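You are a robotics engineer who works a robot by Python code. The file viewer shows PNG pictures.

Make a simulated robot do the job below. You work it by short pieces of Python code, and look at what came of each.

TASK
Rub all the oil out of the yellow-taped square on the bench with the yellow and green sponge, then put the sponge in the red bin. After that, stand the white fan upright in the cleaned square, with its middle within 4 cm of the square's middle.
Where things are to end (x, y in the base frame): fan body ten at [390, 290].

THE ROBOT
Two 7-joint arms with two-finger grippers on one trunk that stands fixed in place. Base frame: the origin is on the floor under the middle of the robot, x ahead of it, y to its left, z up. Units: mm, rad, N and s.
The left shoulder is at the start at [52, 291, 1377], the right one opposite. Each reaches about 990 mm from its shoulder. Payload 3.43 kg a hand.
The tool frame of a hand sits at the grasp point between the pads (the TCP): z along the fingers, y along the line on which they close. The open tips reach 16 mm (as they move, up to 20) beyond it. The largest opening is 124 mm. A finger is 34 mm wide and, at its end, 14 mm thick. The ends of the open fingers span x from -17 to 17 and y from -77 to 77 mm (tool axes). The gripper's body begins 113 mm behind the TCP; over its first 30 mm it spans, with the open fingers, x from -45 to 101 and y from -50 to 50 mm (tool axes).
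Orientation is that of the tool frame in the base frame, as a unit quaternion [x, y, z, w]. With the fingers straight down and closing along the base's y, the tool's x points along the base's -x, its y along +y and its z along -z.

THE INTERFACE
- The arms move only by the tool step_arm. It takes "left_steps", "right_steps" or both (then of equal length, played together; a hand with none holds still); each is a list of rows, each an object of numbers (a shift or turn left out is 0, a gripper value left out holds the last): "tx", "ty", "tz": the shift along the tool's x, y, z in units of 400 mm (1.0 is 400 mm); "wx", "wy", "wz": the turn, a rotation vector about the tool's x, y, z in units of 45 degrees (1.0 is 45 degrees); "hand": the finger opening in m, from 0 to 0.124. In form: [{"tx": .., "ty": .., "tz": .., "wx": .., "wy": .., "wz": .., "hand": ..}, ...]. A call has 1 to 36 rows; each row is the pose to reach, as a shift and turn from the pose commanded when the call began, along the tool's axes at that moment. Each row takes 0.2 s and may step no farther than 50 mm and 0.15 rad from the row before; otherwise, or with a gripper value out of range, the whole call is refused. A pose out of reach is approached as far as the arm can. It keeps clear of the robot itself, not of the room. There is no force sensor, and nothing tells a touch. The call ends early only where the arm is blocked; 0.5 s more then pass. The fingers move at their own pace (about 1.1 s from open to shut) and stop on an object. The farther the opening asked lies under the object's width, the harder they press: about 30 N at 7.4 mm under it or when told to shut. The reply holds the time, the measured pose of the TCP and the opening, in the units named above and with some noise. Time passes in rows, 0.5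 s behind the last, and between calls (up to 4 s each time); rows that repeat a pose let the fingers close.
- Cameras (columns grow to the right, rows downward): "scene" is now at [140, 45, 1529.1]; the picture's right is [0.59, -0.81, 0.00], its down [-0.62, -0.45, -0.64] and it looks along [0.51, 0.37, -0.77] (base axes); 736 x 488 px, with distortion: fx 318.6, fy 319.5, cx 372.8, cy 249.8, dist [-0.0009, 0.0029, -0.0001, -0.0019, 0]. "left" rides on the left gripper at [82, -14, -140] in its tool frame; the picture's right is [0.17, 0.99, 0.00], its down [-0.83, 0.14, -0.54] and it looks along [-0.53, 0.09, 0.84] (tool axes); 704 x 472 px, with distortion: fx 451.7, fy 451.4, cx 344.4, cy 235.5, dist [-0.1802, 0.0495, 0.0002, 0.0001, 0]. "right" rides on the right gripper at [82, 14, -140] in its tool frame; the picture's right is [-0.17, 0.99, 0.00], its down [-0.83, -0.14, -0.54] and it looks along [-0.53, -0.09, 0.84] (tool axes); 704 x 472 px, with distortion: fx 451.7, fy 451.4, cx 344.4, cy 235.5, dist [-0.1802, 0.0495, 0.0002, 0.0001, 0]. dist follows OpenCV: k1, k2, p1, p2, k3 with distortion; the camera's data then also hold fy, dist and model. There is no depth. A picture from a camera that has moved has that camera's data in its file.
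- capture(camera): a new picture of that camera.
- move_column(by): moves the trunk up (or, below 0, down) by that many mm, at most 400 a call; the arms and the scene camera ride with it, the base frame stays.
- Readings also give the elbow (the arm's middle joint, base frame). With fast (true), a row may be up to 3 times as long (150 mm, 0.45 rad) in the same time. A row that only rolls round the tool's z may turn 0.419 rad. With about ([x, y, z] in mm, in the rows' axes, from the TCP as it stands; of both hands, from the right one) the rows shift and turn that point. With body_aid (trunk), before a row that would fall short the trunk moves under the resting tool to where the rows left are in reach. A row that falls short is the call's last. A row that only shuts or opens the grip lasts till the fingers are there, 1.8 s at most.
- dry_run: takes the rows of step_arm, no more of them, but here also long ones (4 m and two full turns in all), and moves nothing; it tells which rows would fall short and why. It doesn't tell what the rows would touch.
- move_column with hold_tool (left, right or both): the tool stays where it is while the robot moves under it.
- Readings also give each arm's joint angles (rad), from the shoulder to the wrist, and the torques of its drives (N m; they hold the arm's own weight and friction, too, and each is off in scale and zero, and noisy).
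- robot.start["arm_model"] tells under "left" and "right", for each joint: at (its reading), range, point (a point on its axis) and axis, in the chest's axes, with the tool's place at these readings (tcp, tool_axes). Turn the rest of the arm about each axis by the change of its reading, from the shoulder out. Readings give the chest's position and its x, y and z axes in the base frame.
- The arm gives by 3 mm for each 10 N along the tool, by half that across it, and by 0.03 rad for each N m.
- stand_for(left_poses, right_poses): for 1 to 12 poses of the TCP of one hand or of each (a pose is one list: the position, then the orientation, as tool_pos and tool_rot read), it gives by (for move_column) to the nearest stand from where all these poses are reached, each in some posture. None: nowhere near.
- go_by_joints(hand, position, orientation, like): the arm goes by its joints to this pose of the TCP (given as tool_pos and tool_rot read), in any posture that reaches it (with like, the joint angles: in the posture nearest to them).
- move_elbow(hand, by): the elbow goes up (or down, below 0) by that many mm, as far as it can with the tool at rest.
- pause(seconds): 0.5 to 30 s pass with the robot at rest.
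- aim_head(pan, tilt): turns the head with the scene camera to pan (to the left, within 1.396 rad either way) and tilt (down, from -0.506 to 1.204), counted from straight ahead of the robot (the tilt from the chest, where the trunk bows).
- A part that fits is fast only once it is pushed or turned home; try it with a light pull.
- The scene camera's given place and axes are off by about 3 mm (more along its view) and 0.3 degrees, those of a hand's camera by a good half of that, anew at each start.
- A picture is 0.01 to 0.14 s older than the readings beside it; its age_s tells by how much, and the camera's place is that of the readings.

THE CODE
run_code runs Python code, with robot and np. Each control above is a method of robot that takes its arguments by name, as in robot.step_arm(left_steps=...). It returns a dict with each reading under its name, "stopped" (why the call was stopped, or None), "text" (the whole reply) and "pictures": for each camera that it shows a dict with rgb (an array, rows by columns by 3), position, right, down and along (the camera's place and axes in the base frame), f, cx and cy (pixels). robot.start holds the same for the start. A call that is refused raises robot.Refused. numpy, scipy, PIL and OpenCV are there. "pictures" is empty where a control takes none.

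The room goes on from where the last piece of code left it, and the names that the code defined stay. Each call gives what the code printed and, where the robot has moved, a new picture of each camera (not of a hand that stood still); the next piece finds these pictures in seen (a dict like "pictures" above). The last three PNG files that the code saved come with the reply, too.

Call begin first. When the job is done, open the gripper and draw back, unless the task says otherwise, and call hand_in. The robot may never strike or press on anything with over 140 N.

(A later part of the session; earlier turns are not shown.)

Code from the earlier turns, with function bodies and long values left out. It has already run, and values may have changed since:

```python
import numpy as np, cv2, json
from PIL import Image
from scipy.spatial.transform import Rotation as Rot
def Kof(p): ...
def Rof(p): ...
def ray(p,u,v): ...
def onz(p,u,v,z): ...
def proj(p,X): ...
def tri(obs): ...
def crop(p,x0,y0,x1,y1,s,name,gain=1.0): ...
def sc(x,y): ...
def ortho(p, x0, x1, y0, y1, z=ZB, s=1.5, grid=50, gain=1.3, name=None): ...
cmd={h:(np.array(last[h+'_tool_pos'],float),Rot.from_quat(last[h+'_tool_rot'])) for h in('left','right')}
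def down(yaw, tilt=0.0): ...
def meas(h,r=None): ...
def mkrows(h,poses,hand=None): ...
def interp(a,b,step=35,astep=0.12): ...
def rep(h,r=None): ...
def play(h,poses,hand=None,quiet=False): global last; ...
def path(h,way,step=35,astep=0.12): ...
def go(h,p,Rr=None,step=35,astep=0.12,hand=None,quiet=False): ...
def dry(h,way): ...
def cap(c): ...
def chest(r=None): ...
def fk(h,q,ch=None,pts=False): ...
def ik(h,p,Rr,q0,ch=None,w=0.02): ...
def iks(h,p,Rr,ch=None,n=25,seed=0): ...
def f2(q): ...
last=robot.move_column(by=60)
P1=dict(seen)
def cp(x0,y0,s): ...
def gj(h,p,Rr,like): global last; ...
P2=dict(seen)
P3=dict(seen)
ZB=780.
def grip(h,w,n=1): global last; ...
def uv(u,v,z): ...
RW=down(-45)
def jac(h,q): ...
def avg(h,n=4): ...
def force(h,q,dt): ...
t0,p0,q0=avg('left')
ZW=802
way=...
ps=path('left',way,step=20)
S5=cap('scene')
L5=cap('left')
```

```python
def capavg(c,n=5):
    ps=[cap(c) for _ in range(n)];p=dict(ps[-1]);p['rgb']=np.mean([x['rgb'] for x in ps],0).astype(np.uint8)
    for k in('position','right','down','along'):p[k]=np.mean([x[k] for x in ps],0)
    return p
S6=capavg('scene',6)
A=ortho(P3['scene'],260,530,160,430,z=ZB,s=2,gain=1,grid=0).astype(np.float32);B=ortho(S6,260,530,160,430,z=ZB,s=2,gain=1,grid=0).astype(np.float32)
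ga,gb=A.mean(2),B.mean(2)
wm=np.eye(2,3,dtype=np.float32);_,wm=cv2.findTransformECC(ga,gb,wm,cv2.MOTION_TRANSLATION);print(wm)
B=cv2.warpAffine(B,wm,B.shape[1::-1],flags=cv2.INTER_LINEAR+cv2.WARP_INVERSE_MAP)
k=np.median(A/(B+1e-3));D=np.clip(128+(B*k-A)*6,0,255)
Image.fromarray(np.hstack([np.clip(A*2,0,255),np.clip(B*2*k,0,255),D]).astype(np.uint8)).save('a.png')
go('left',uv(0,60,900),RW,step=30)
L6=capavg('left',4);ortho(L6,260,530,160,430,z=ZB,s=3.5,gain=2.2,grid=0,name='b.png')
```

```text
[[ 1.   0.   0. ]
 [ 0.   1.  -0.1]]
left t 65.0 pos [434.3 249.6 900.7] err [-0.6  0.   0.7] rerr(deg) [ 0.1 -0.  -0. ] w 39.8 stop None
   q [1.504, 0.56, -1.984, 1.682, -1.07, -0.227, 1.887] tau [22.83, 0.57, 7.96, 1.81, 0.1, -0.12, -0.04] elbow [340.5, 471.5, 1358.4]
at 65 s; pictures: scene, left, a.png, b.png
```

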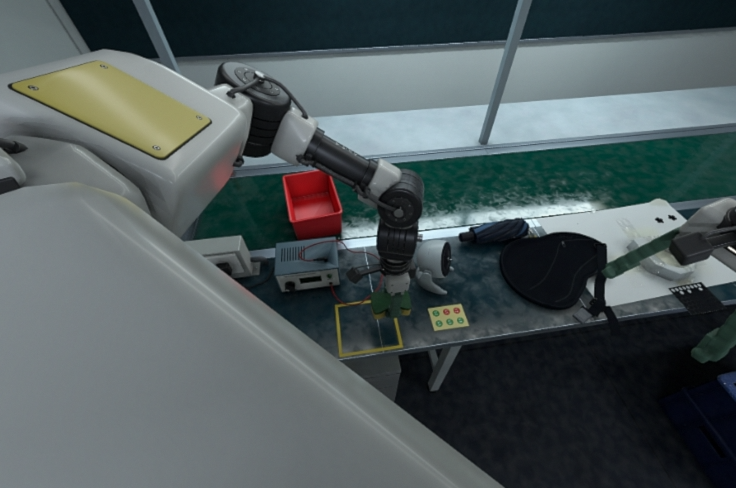

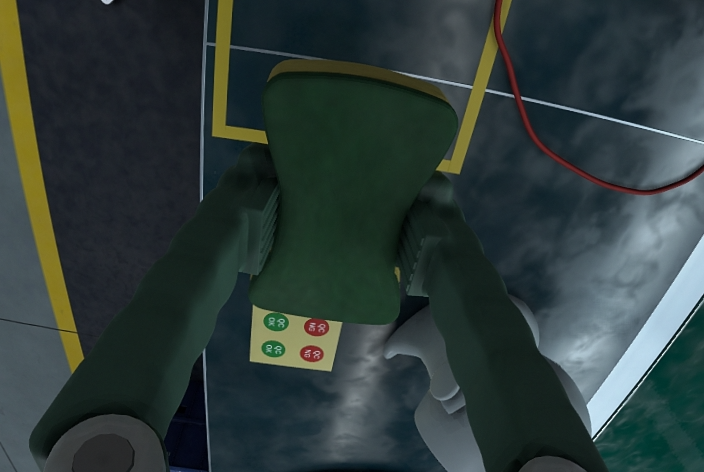

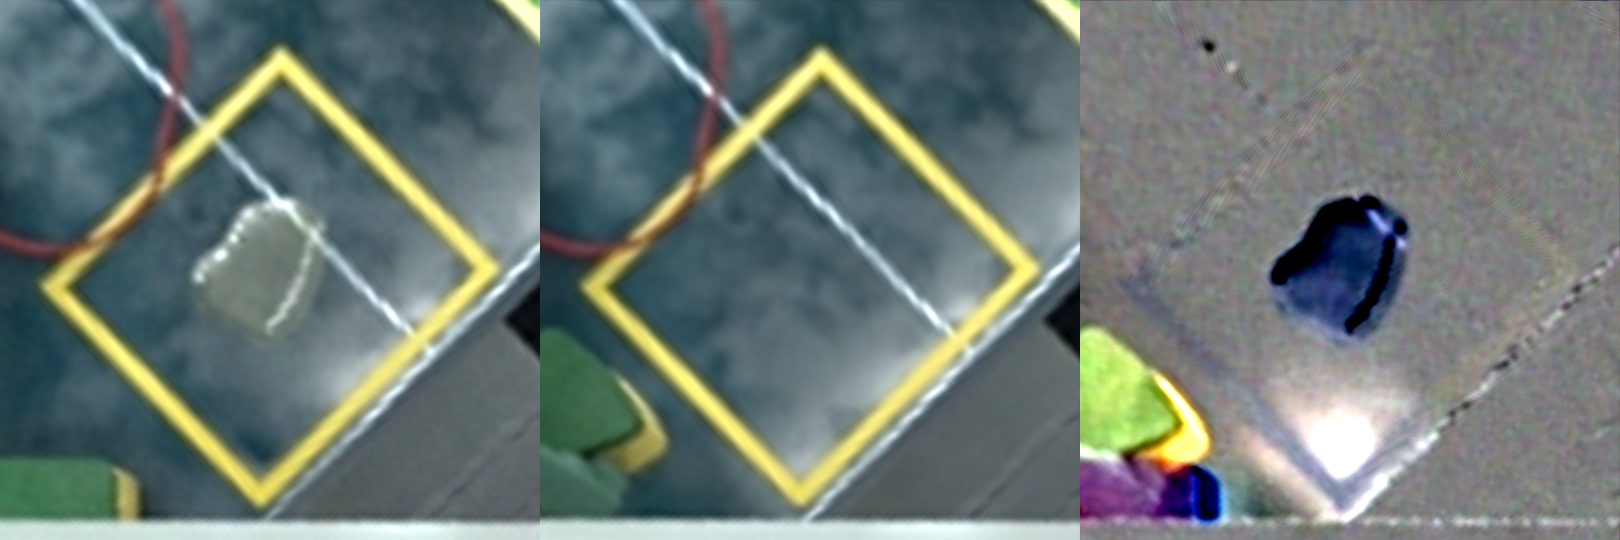

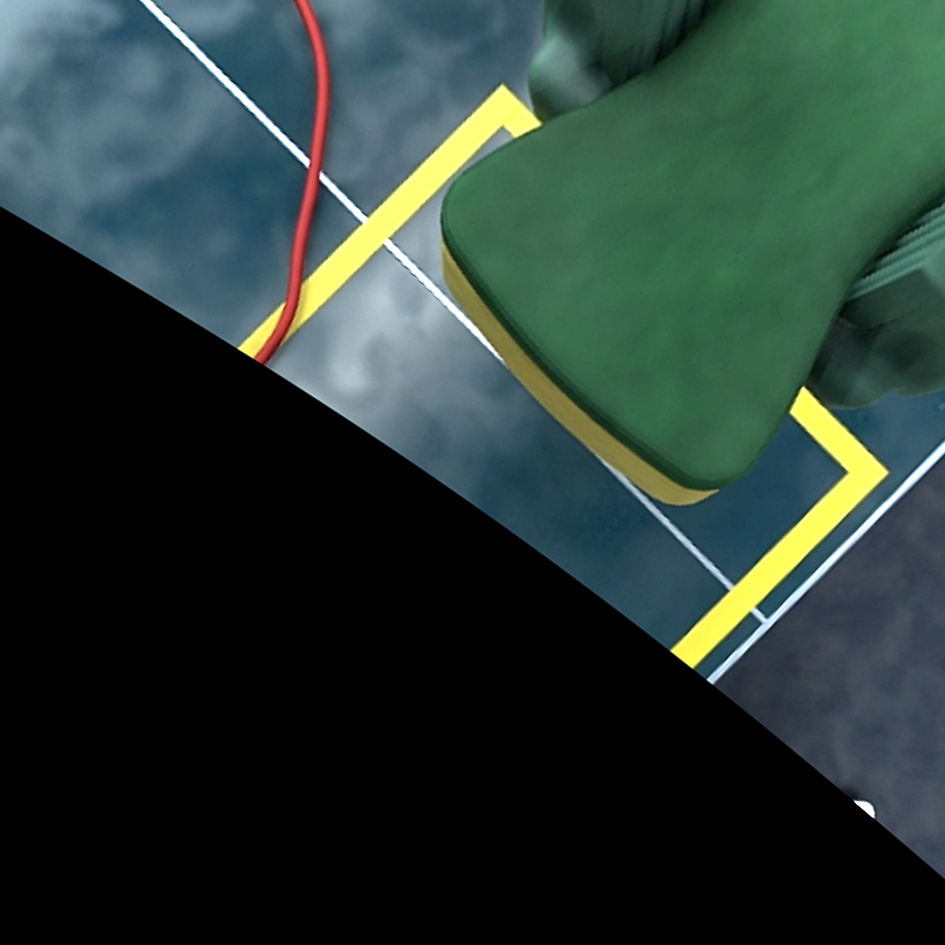

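```python
go('left',uv(0,40,825),RW,step=25,quiet=True)
go('left',uv(0,40,ZW),RW,step=6,quiet=True)
way=[]
for u in (-40,-26,-13,0,12,24,24,12,0,-13):
    way+=[(uv(u,50,ZW),RW),(uv(u,-50,ZW),RW),(uv(u,50,ZW),RW)]
way+=[(uv(0,0,ZW),RW)]
for k in range(3):
    way+=[(uv(22*np.cos(t),30*np.sin(t),ZW),RW) for t in np.linspace(0,2*np.pi,10,endpoint=False)]
way+=[(uv(0,-50,ZW),RW)]
ps=path('left',way,step=20);print(len(ps))
play('left',ps)
go('left',uv(0,-50,830),step=10,quiet=True)
go('left',uv(0,-120,900),step=25)
S7=capavg('scene',5)
A=ortho(S6,260,530,160,430,z=ZB,s=2,gain=1,grid=0).astype(np.float32);B=ortho(S7,260,530,160,430,z=ZB,s=2,gain=1,grid=0).astype(np.float32)
k=np.median(A/(B+1e-3));D=np.clip(128+(B*k-A)*8,0,255)
Image.fromarray(np.hstack([np.clip(A*2,0,255),np.clip(B*2*k,0,255),D]).astype(np.uint8)).save('a.png')
```

```text
148
left t 99.1 pos [360.  328.7 803.8] err [2.9 1.3 1.8] rerr(deg) [-0.  -0.4 -0. ] w 39.8 stop None
   q [1.321, 0.724, -2.094, 1.689, -0.81, -0.372, 1.682] tau [15.19, 2.53, 3.38, 2.51, -1.29, 0.57, -0.01] elbow [286.3, 526.7, 1311.4]
left t 101.4 pos [307.5 377.9 899.6] err [-0.1  1.  -0.4] rerr(deg) [ 0.1 -0.1 -0. ] w 39.8 stop None
   q [1.496, 0.993, -2.119, 2.046, -0.951, -0.414, 1.738] tau [15.93, 1.95, 6.5, 3.08, -0.07, 0.05, 0.06] elbow [230.9, 596.5, 1376.4]
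at 101 s; pictures: scene, left, a.png
```

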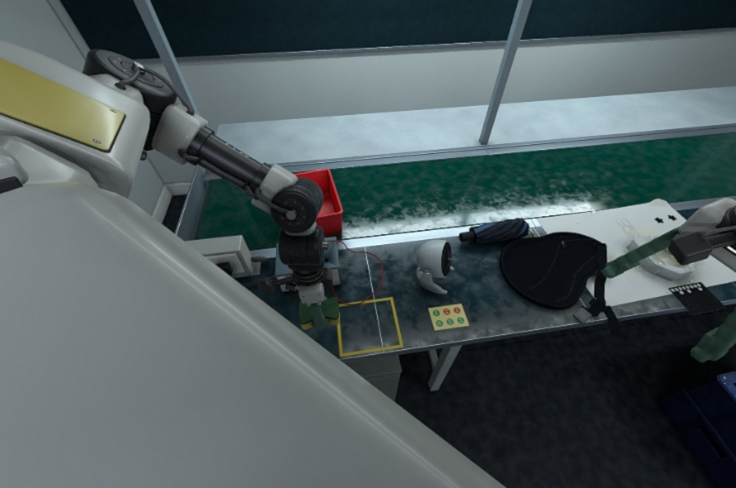

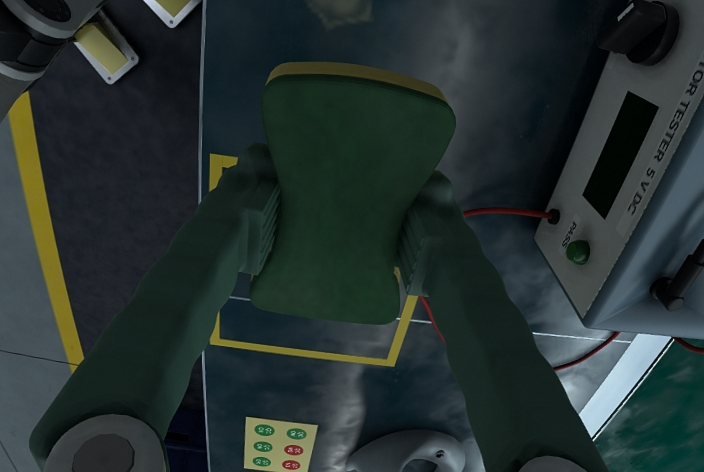

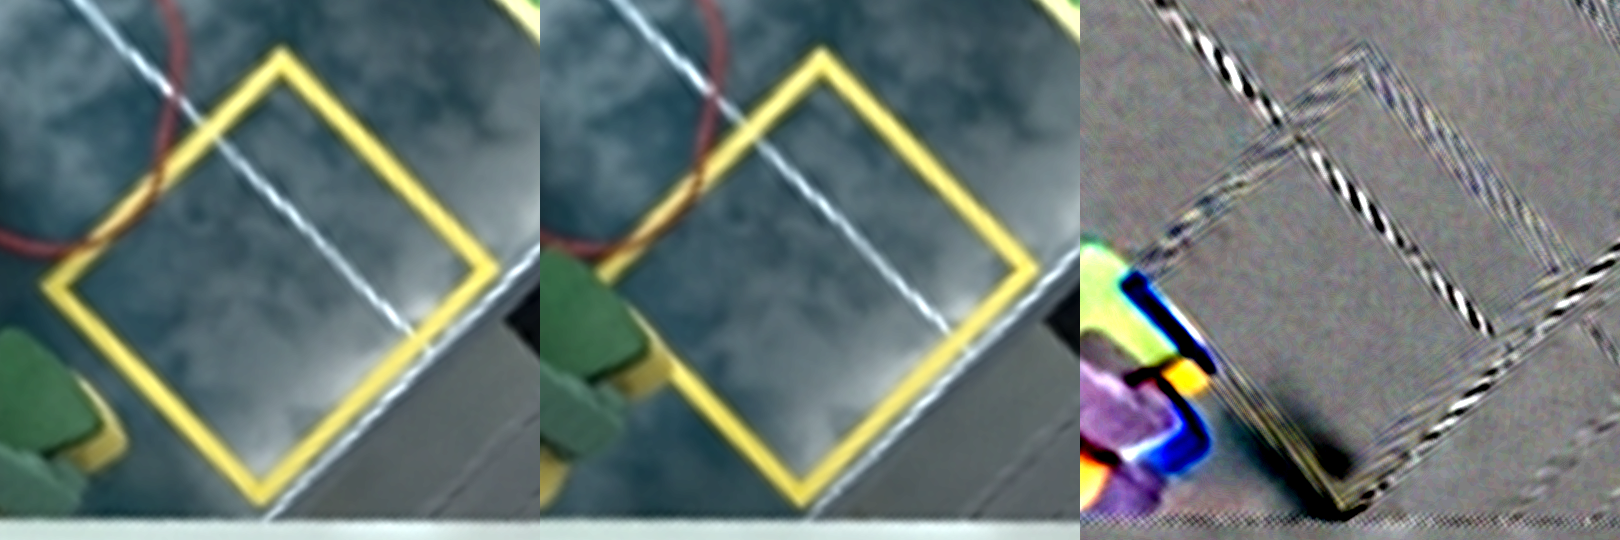

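```python
RB=down(-39)
def pose(p,Rr): return [float(x) for x in p]+[float(x) for x in Rr.as_quat()]
for pb in ([632,711],[610,685]):
    print(robot.stand_for(left_poses=[pose(pb+[980],RB),pose(pb+[815],RB)])['text'])
    dry('left',[([330,400,1000],RW),(pb+[1000],RB),(pb+[815],RB)])
A=ortho(P1['left'],450,850,520,920,z=879,s=1.8,grid=50);B=ortho(P2['left'],450,850,520,920,z=879,s=1.8,grid=50)
Image.fromarray(np.hstack([A,B])).save('a.png')
```

```text
by: -300.0
left hand would fall short: row 2, 3 (row 2: joint 3 at its end (1 is at the shoulder); short by 68.0 mm and 0.017 rad; the last pose is in reach with the trunk moved by -150.0 mm; with body_aid the robot looks for a place from which the rows are in reach)
by: -400.0
left hand would fall short: row 2, 3 (row 2: joint 3 at its end (1 is at the shoulder); short by 35.0 mm and 0.017 rad; the last pose is in reach with the trunk moved by -200.0 mm; with body_aid the robot looks for a place from which the rows are in reach)
at 101 s; pictures: scene, a.png
```

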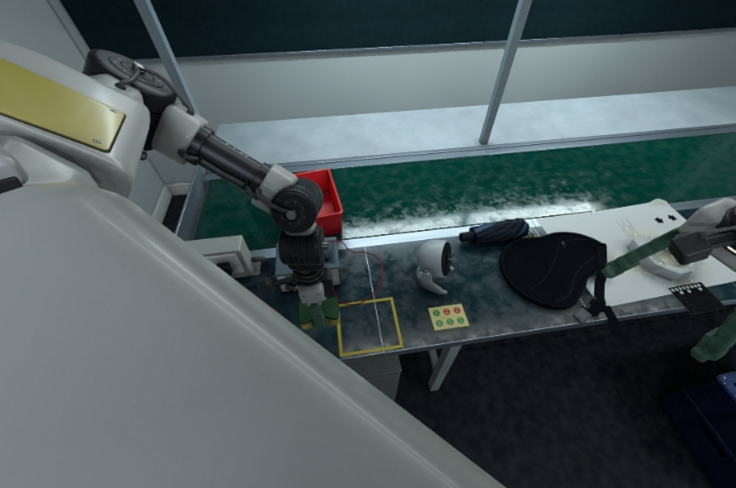

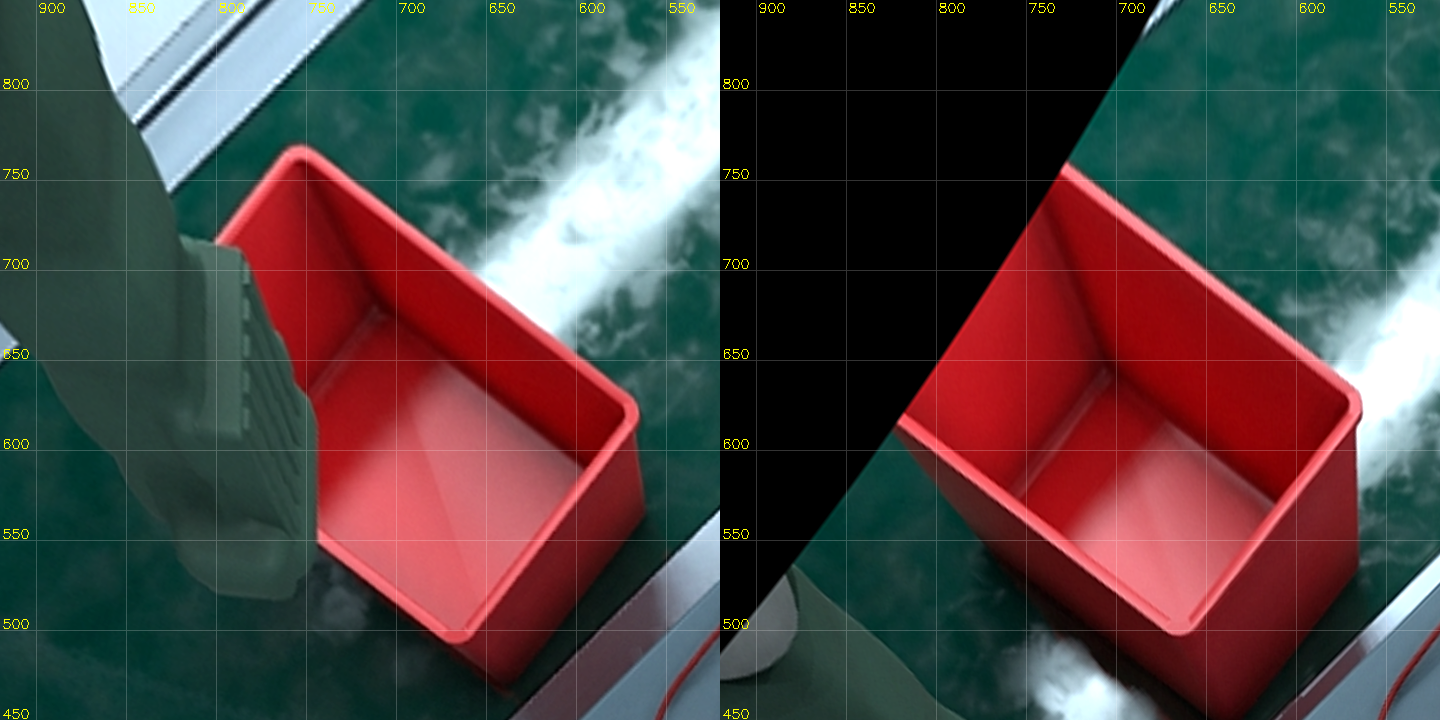

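```python
play('left',path('left',[([340,400,980],RW),([450,470,1000],RB)],step=30))
def col(by,hold=None):
    global last
    last=robot.move_column(by=by,**({'hold_tool':hold} if hold else {}))
    print(last['stopped'],last['chest position'],last['chest axes'],last['trunk travel left (down, up)'])
    for h in cmd:
        if last['stopped'] or not(hold in(h,'both')): cmd[h]=meas(h)
        rep(h)
col(-150,'left')
dry('left',[([615,688,980],RB),([615,688,815],RB)])
dry('left',[([631,708,980],RB),([631,708,815],RB)])
```

```text
left t 103.5 pos [ 450.5  469.9 1000.8] err [ 0.5 -0.1  0.8] rerr(deg) [ 0.1 -0.4 -0. ] w 39.8 stop None
   q [1.751, 1.021, -2.021, 1.696, -1.155, -0.031, 1.553] tau [20.44, -0.9, 8.92, 0.14, 0.09, -0.11, 0.02] elbow [236.2, 602.6, 1436.4]
None [62.5, 0.1, 1291.7] [[0.8797, 0.0, -0.4756], [0.0, 1.0, 0.0], [0.4756, 0.0, 0.8797]] [-436.0, 154.0]
left t 107.3 pos [ 449.7  469.9 1002.1] err [-0.3 -0.1  2.1] rerr(deg) [-0.  -0.4 -0. ] w 39.8 stop None
   q [2.588, 1.203, -2.084, 2.077, -1.463, 0.143, 1.723] tau [14.8, -9.54, 8.81, -1.13, 0.01, -0.1, 0.02] elbow [228.1, 640.3, 1350.2]
right t 107.3 pos [ 500.7 -150.7 1050.8] err [0. 0. 0.] rerr(deg) [0. 0. 0.] w 124.0 stop None
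   q [2.391, 0.422, -1.71, 1.939, -1.459, 0.279, -2.679] tau [16.15, -0.31, 11.3, -2.29, 0.15, -0.12, 0.25] elbow [427.6, -419.4, 1393.9]
every row is in reach
left hand would fall short: row 1, 2 (row 1: joint 3 at its end (1 is at the shoulder); short by 6.0 mm and 0.0 rad; another posture of the arm reaches the last pose; with body_aid the robot looks for a place from which the rows are in reach)
at 107 s; pictures: scene, right, left
```

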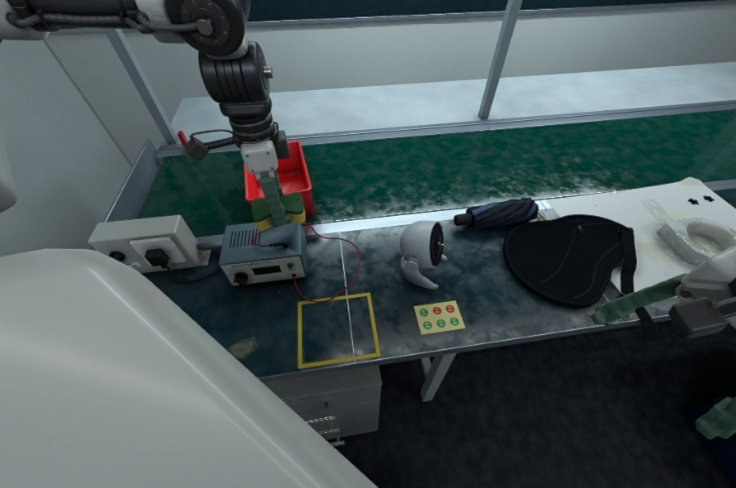

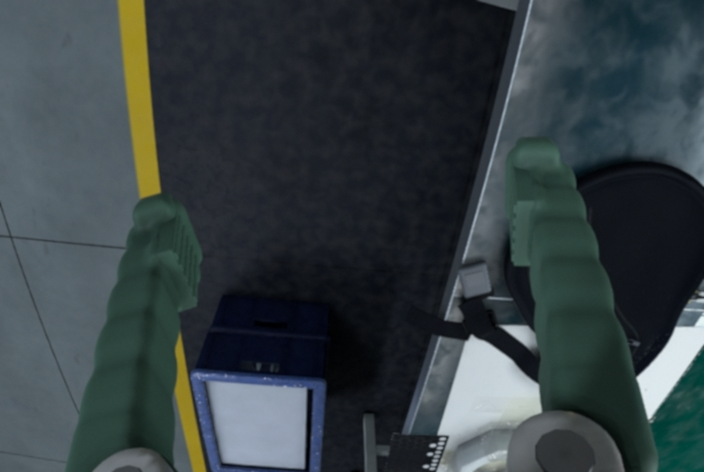

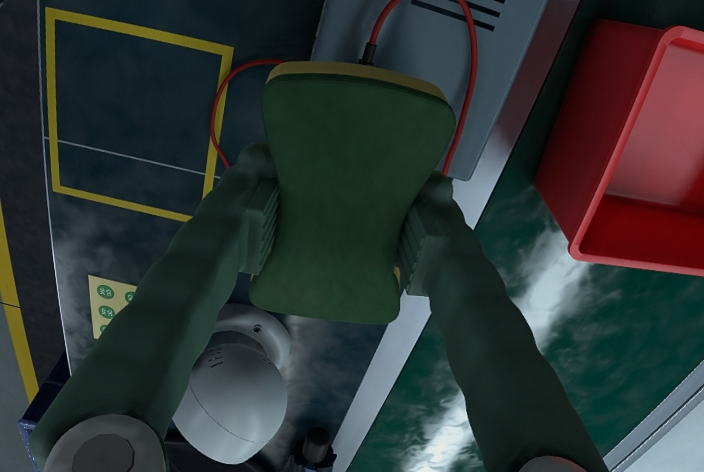

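```python
L8=capavg('left',5);P8=dict(seen)
im=ortho(L8,260,530,160,430,z=ZB,s=3.5,gain=1,grid=0).astype(float);Image.fromarray(np.clip((im-10)*3.5,0,255).astype(np.uint8)).save('a.png')
r=dry('left',[([619,693,970],RB),([619,693,815],RB)])
go('left',[617,690,970],RB,step=28)
```

```text
every row is in reach
left t 109.8 pos [615.8 688.4 972.1] err [-1.2 -1.6  2.1] rerr(deg) [ 0.   0.1 -0.2] w 39.8 stop None
   q [2.292, 0.766, -2.393, 0.628, -1.292, 0.628, 0.77] tau [24.85, -5.75, 3.79, -4.98, 0.11, 0.02, -0.06] elbow [370.1, 541.8, 1324.0]
at 110 s; pictures: scene, left, a.png
```

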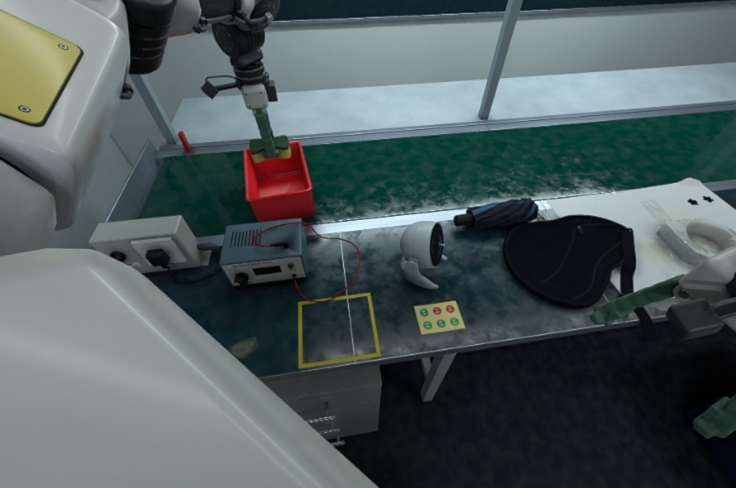

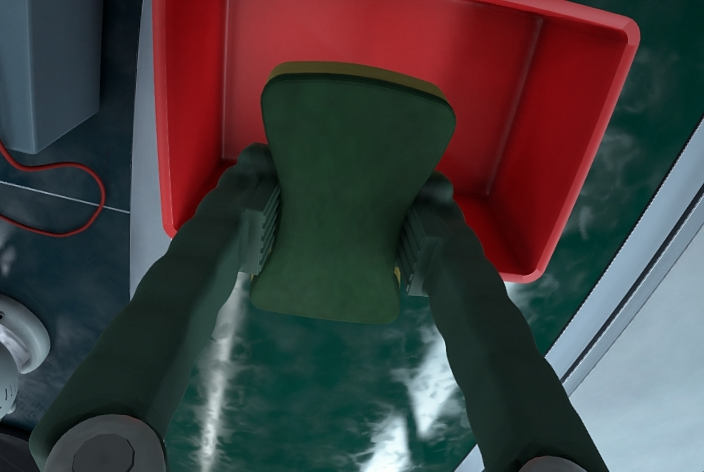

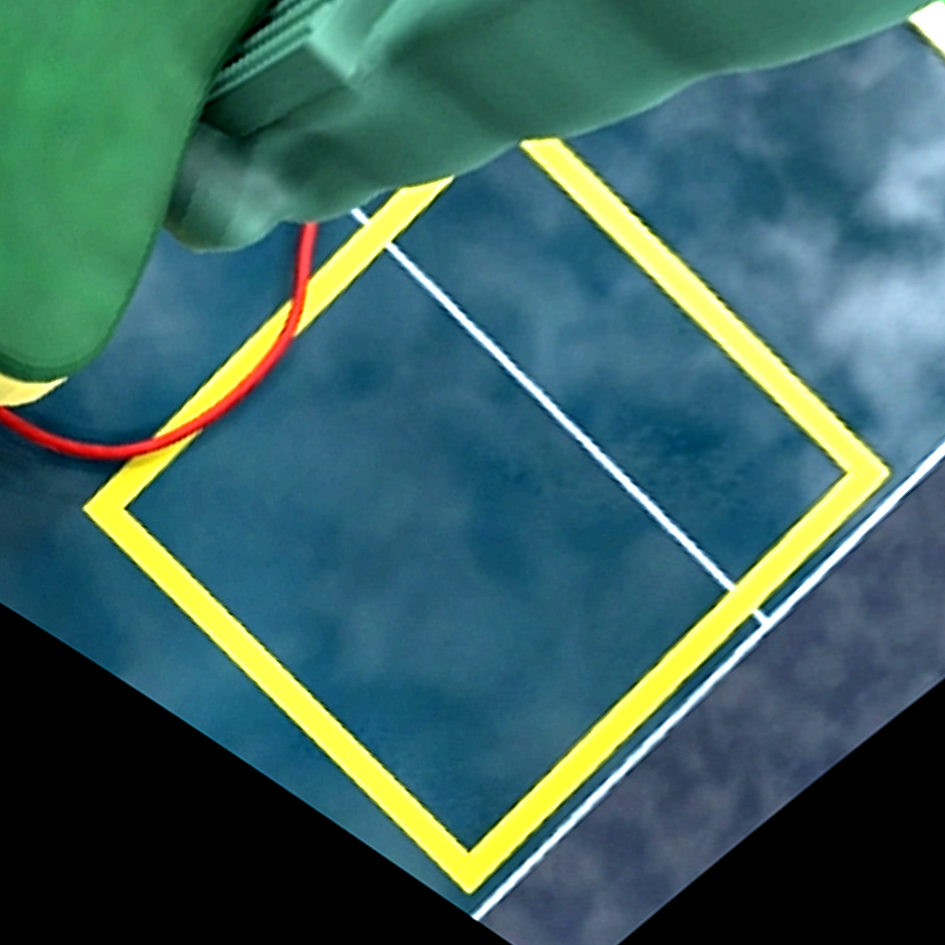

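```python
L9=seen['left'];P9=dict(seen)
a=cp(330,120,4)
print('floor corner',tri([(P1['left'],*a(483,657)),(L9,489,196)]))
print('rim B3',tri([(P1['left'],*a(520,840)),(L9,536,278)]))
print('rim B4',tri([(seen['scene'],246,152),(L9,634,27)]))
im=ortho(L9,450,850,520,920,z=882,s=2,grid=50)
p,Rr=meas('left')
for sx,sy in ((48,33),(17,55)):
    pts=np.array([p+Rr.apply([i*sx,j*sy,0]) for i,j in((1,1),(1,-1),(-1,-1),(-1,1))])
    cv2.polylines(im,[np.stack([(920-pts[:,1])*2,(850-pts[:,0])*2],1).astype(np.int32)],True,(0,255,255),1)
Image.fromarray(im).save('a.png')
```

```text
floor corner (array([747.5, 751. , 787.7]), [0.9, 0.9])
rim B3 (array([762.9, 752.5, 882.1]), [0.7, 0.7])
rim B4 (array([640.9, 856.7, 867.8]), [1.1, 1.1])
at 110 s; pictures: a.png
```

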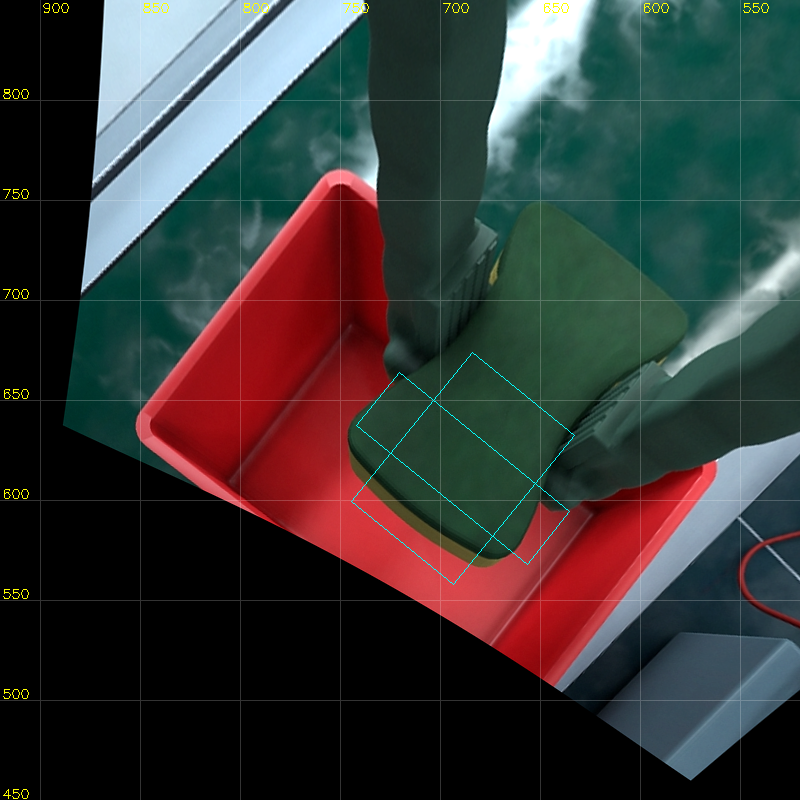

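```python
ok=go('left',[618,691,850],RB,step=20)
ok=ok and go('left',[618,691,818],RB,step=10)
if ok:
    Image.fromarray(cap('left')['rgb']).save('a.png')
    for w in (0.05,0.062,0.082): grip('left',w,2)
    Image.fromarray(cap('left')['rgb']).save('b.png')
    go('left',[617,690,960],RB,step=20)
```

```text
left t 111.8 pos [618.3 690.1 850.4] err [ 0.3 -0.9  0.4] rerr(deg) [ 0.1 -0.1 -0.2] w 39.8 stop None
   q [2.005, 0.719, -2.32, 0.49, -1.08, 0.646, 0.845] tau [25.41, 0.76, 3.02, -4.97, -0.08, -0.07, 0.07] elbow [382.1, 527.3, 1241.7]
left t 113.0 pos [617.4 689.9 817.3] err [-0.6 -1.1 -0.7] rerr(deg) [ 0.2 -0.1 -0. ] w 39.8 stop None
   q [1.915, 0.674, -2.358, 0.398, -0.998, 0.719, 0.885] tau [25.34, 2.09, 2.48, -5.71, -0.11, -0.15, 0.0] elbow [387.1, 512.3, 1212.4]
left t 114.0 pos [617.6 689.8 817.3] err [-0.4 -1.2 -0.7] rerr(deg) [ 0.2 -0.1 -0. ] w 51.0 stop None
   q [1.915, 0.674, -2.356, 0.4, -0.998, 0.717, 0.885] tau [25.67, 2.38, 2.03, -5.4, -0.02, -0.06, 0.04] elbow [387.1, 512.3, 1212.4]
left t 114.8 pos [617.6 689.8 817.3] err [-0.4 -1.2 -0.7] rerr(deg) [ 0.2 -0.1 -0. ] w 62.3 stop None
   q [1.915, 0.674, -2.358, 0.398, -0.998, 0.719, 0.885] tau [25.53, 1.58, 1.93, -5.63, -0.04, -0.1, 0.02] elbow [389.1, 514.1, 1214.9]
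left t 115.5 pos [617.6 689.8 817.2] err [-0.4 -1.2 -0.8] rerr(deg) [ 0.2 -0.1 -0. ] w 82.3 stop None
   q [1.913, 0.674, -2.358, 0.398, -0.998, 0.719, 0.885] tau [25.69, 2.03, 2.0, -5.51, -0.06, -0.05, 0.03] elbow [389.1, 514.1, 1214.9]
left t 117.6 pos [615.7 689.7 960.5] err [-1.3 -0.3  0.5] rerr(deg) [ 0.2 -0.2 -0. ] w 82.3 stop None
   q [2.246, 0.784, -2.285, 0.609, -1.319, 0.548, 0.74] tau [24.71, -4.25, 3.58, -4.49, 0.06, -0.02, 0.01] elbow [371.2, 543.5, 1314.9]
at 118 s; pictures: scene, left, a.png, b.png
```

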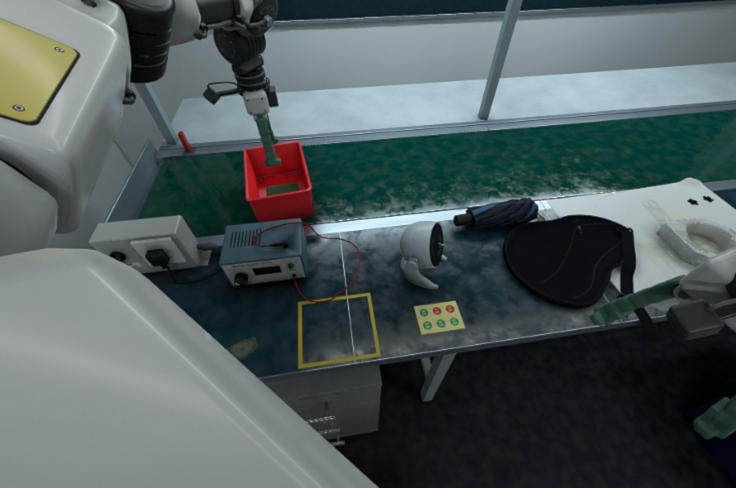

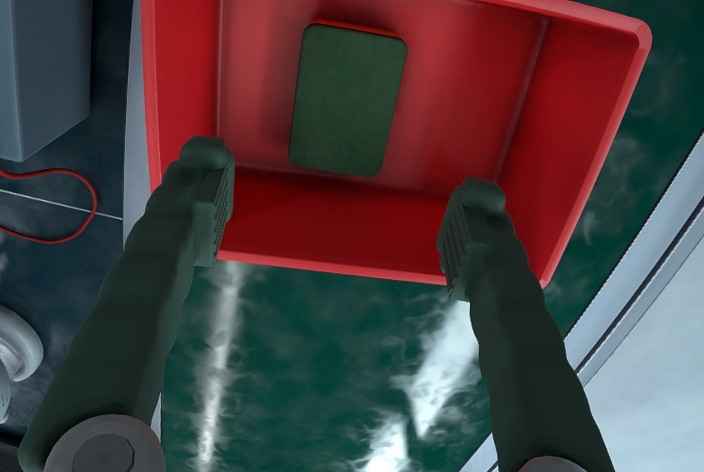

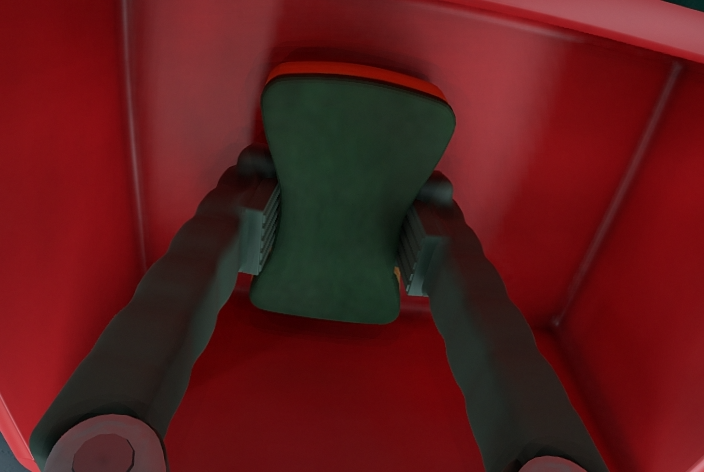

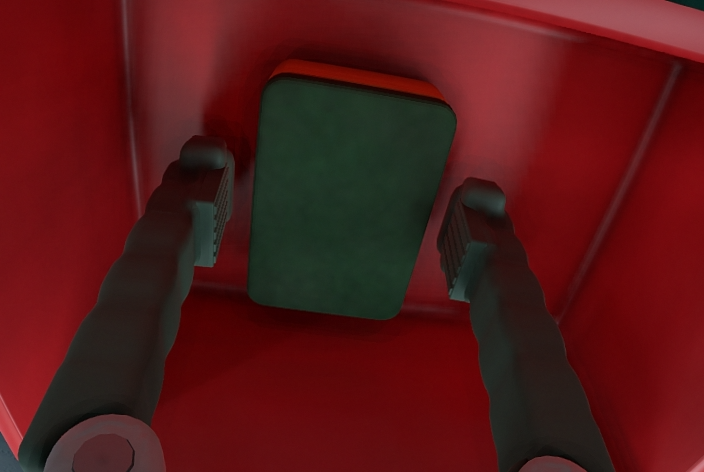

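```python
crop(seen['scene'],380,200,480,310,9,'a.png',1.3)
way=[([560,520,1010],down(-45)),([545,345,1010],down(-45))]
r=dry('left',way)
if 'every row' in r['text']:
    play('left',path('left',way,step=30),hand=0.124)
```

```text
every row is in reach
left t 120.6 pos [ 546.2  344.2 1009.1] err [ 1.2 -0.8 -0.9] rerr(deg) [0.3 0.1 0.1] w 124.0 stop None
   q [2.545, 0.754, -2.115, 1.857, -1.281, 0.267, 1.834] tau [21.41, -4.27, 8.74, -2.33, 0.01, 0.05, -0.04] elbow [353.2, 535.7, 1400.4]
at 121 s; pictures: scene, left, a.png
```

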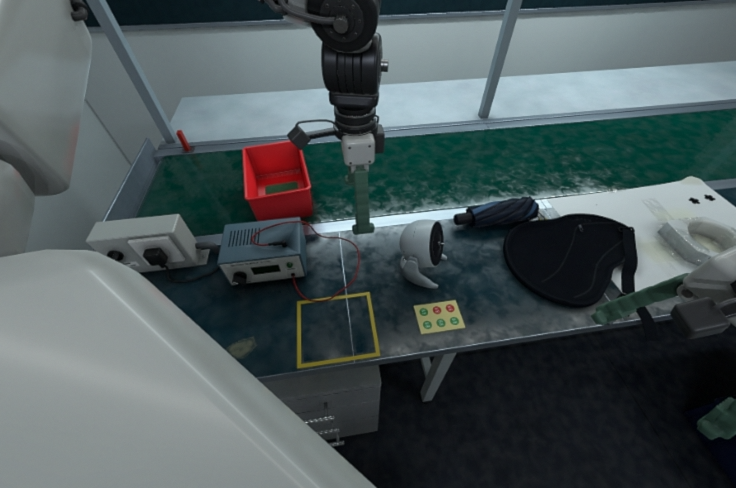

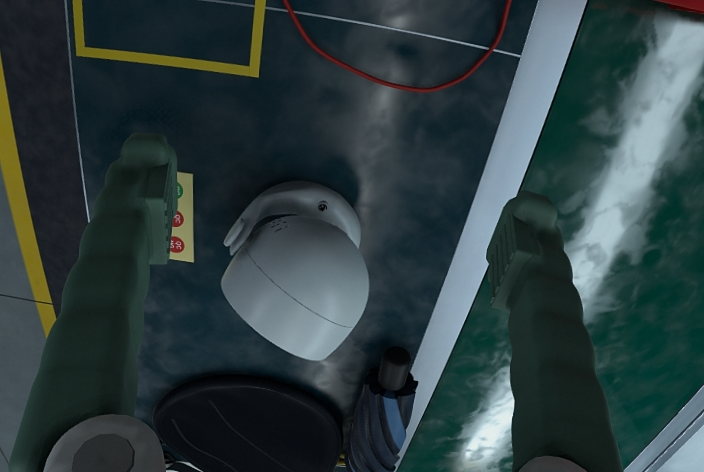

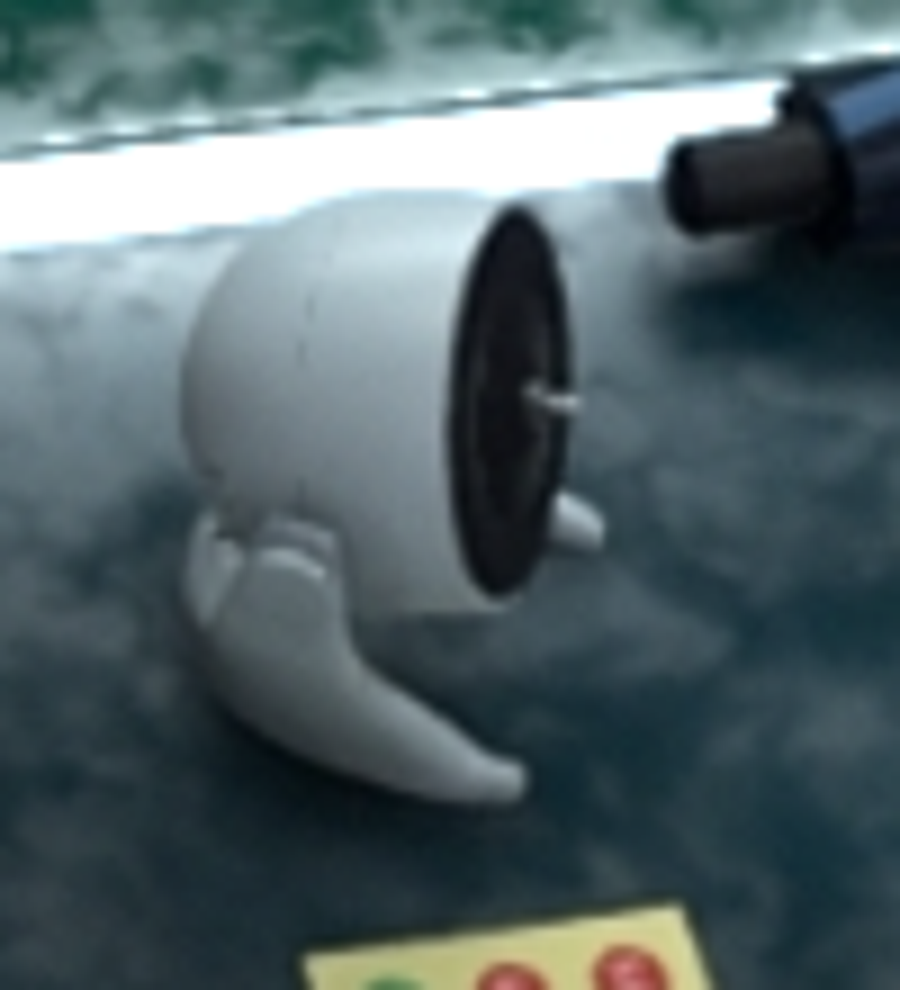

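```python
FV=[capavg('left',3)];SF=capavg('scene',3)
Hc,e=tri([(FV[0],297,288),(SF,421,244),(P2['left'],50,177)]);print(Hc,e)
CAM=np.array([82,-14,-140.]);ALONG=np.array([-.53,.09,.84]);ALONG/=np.linalg.norm(ALONG)
def look(target,Rr,d): return np.array(target,float)-Rr.apply(ALONG)*d-Rr.apply(CAM)
views=[(down(-45,30),300),(down(-90,25),300),(down(-110,0),300),(down(0,10),300),(down(10,-15),300)]
for Rr,d in views:
    p=look(Hc,Rr,d);print(p);dry('left',[(p,Rr)])
```

```text
[636.  233.2 874.4] [3.1, 4.8, 1.8]
[ 619.2  231.5 1010.7]
left hand would fall short: row 1 (row 1: joint 3, 5 at its end (1 is at the shoulder); short by 16.0 mm and 0.07 rad; no clear posture reaches the last pose from here; it does with the tool turned by [-0.017, -0.244, -0.087] rad about the base axes; with body_aid the robot looks for a place from which the rows are in reach)
[ 623.   255.8 1009.2]
every row is in reach
[650.2 310.4 987.1]
every row is in reach
[579.3 220.1 998.8]
every row is in reach
[535.9 202.3 963.2]
left hand would fall short: row 1 (row 1: joint 5, 7 at its end (1 is at the shoulder); short by 26.0 mm and 0.175 rad; another posture of the arm reaches the last pose; with body_aid the robot looks for a place from which the rows are in reach)
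at 121 s; pictures: scene
```

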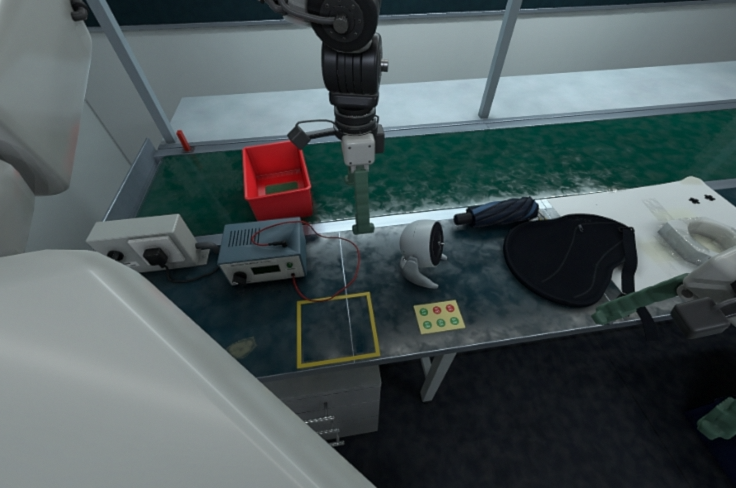

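```python
for i,(Rr,d) in enumerate([(down(-110,0),305),(down(-90,25),300),(down(0,10),300)]):
    p=look(Hc,Rr,d);r=dry('left',[(p,Rr)])
    if 'every row' not in r['text']: continue
    if not go('left',p,Rr,step=30): break
    FV.append(capavg('left',3));crop(FV[-1],200,100,490,370,3.5,'abc'[i]+'.png',1.5)
```

```text
every row is in reach
left t 123.2 pos [650.2 311.8 991.1] err [-0.5 -1.3 -0.2] rerr(deg) [0.  0.2 0.2] w 124.0 stop None
   q [2.473, 0.483, -2.224, 1.422, -1.168, 0.415, 0.56] tau [25.94, -3.1, 7.4, -3.42, -0.03, -0.01, 0.01] elbow [410.5, 447.2, 1396.3]
every row is in reach
left t 124.7 pos [ 622.1  255.2 1009.2] err [-0.9 -0.6 -0. ] rerr(deg) [ 0.1 -0.1 -0. ] w 124.0 stop None
   q [2.512, 0.073, -2.34, 1.433, -1.356, 0.396, 1.161] tau [27.14, 1.25, 5.2, -4.43, -1.11, -0.21, -0.02] elbow [435.7, 294.7, 1427.3]
every row is in reach
left t 127.9 pos [580.6 220.  999.4] err [ 1.3 -0.1  0.6] rerr(deg) [ 0.2 -0.   0.1] w 124.0 stop None
   q [2.436, 0.363, -2.108, 1.511, -1.279, 0.522, 2.662] tau [27.14, -1.79, 8.52, -2.5, -0.25, 0.25, 0.14] elbow [428.3, 401.6, 1401.7]
at 128 s; pictures: scene, left, a.png, b.png, c.png
```

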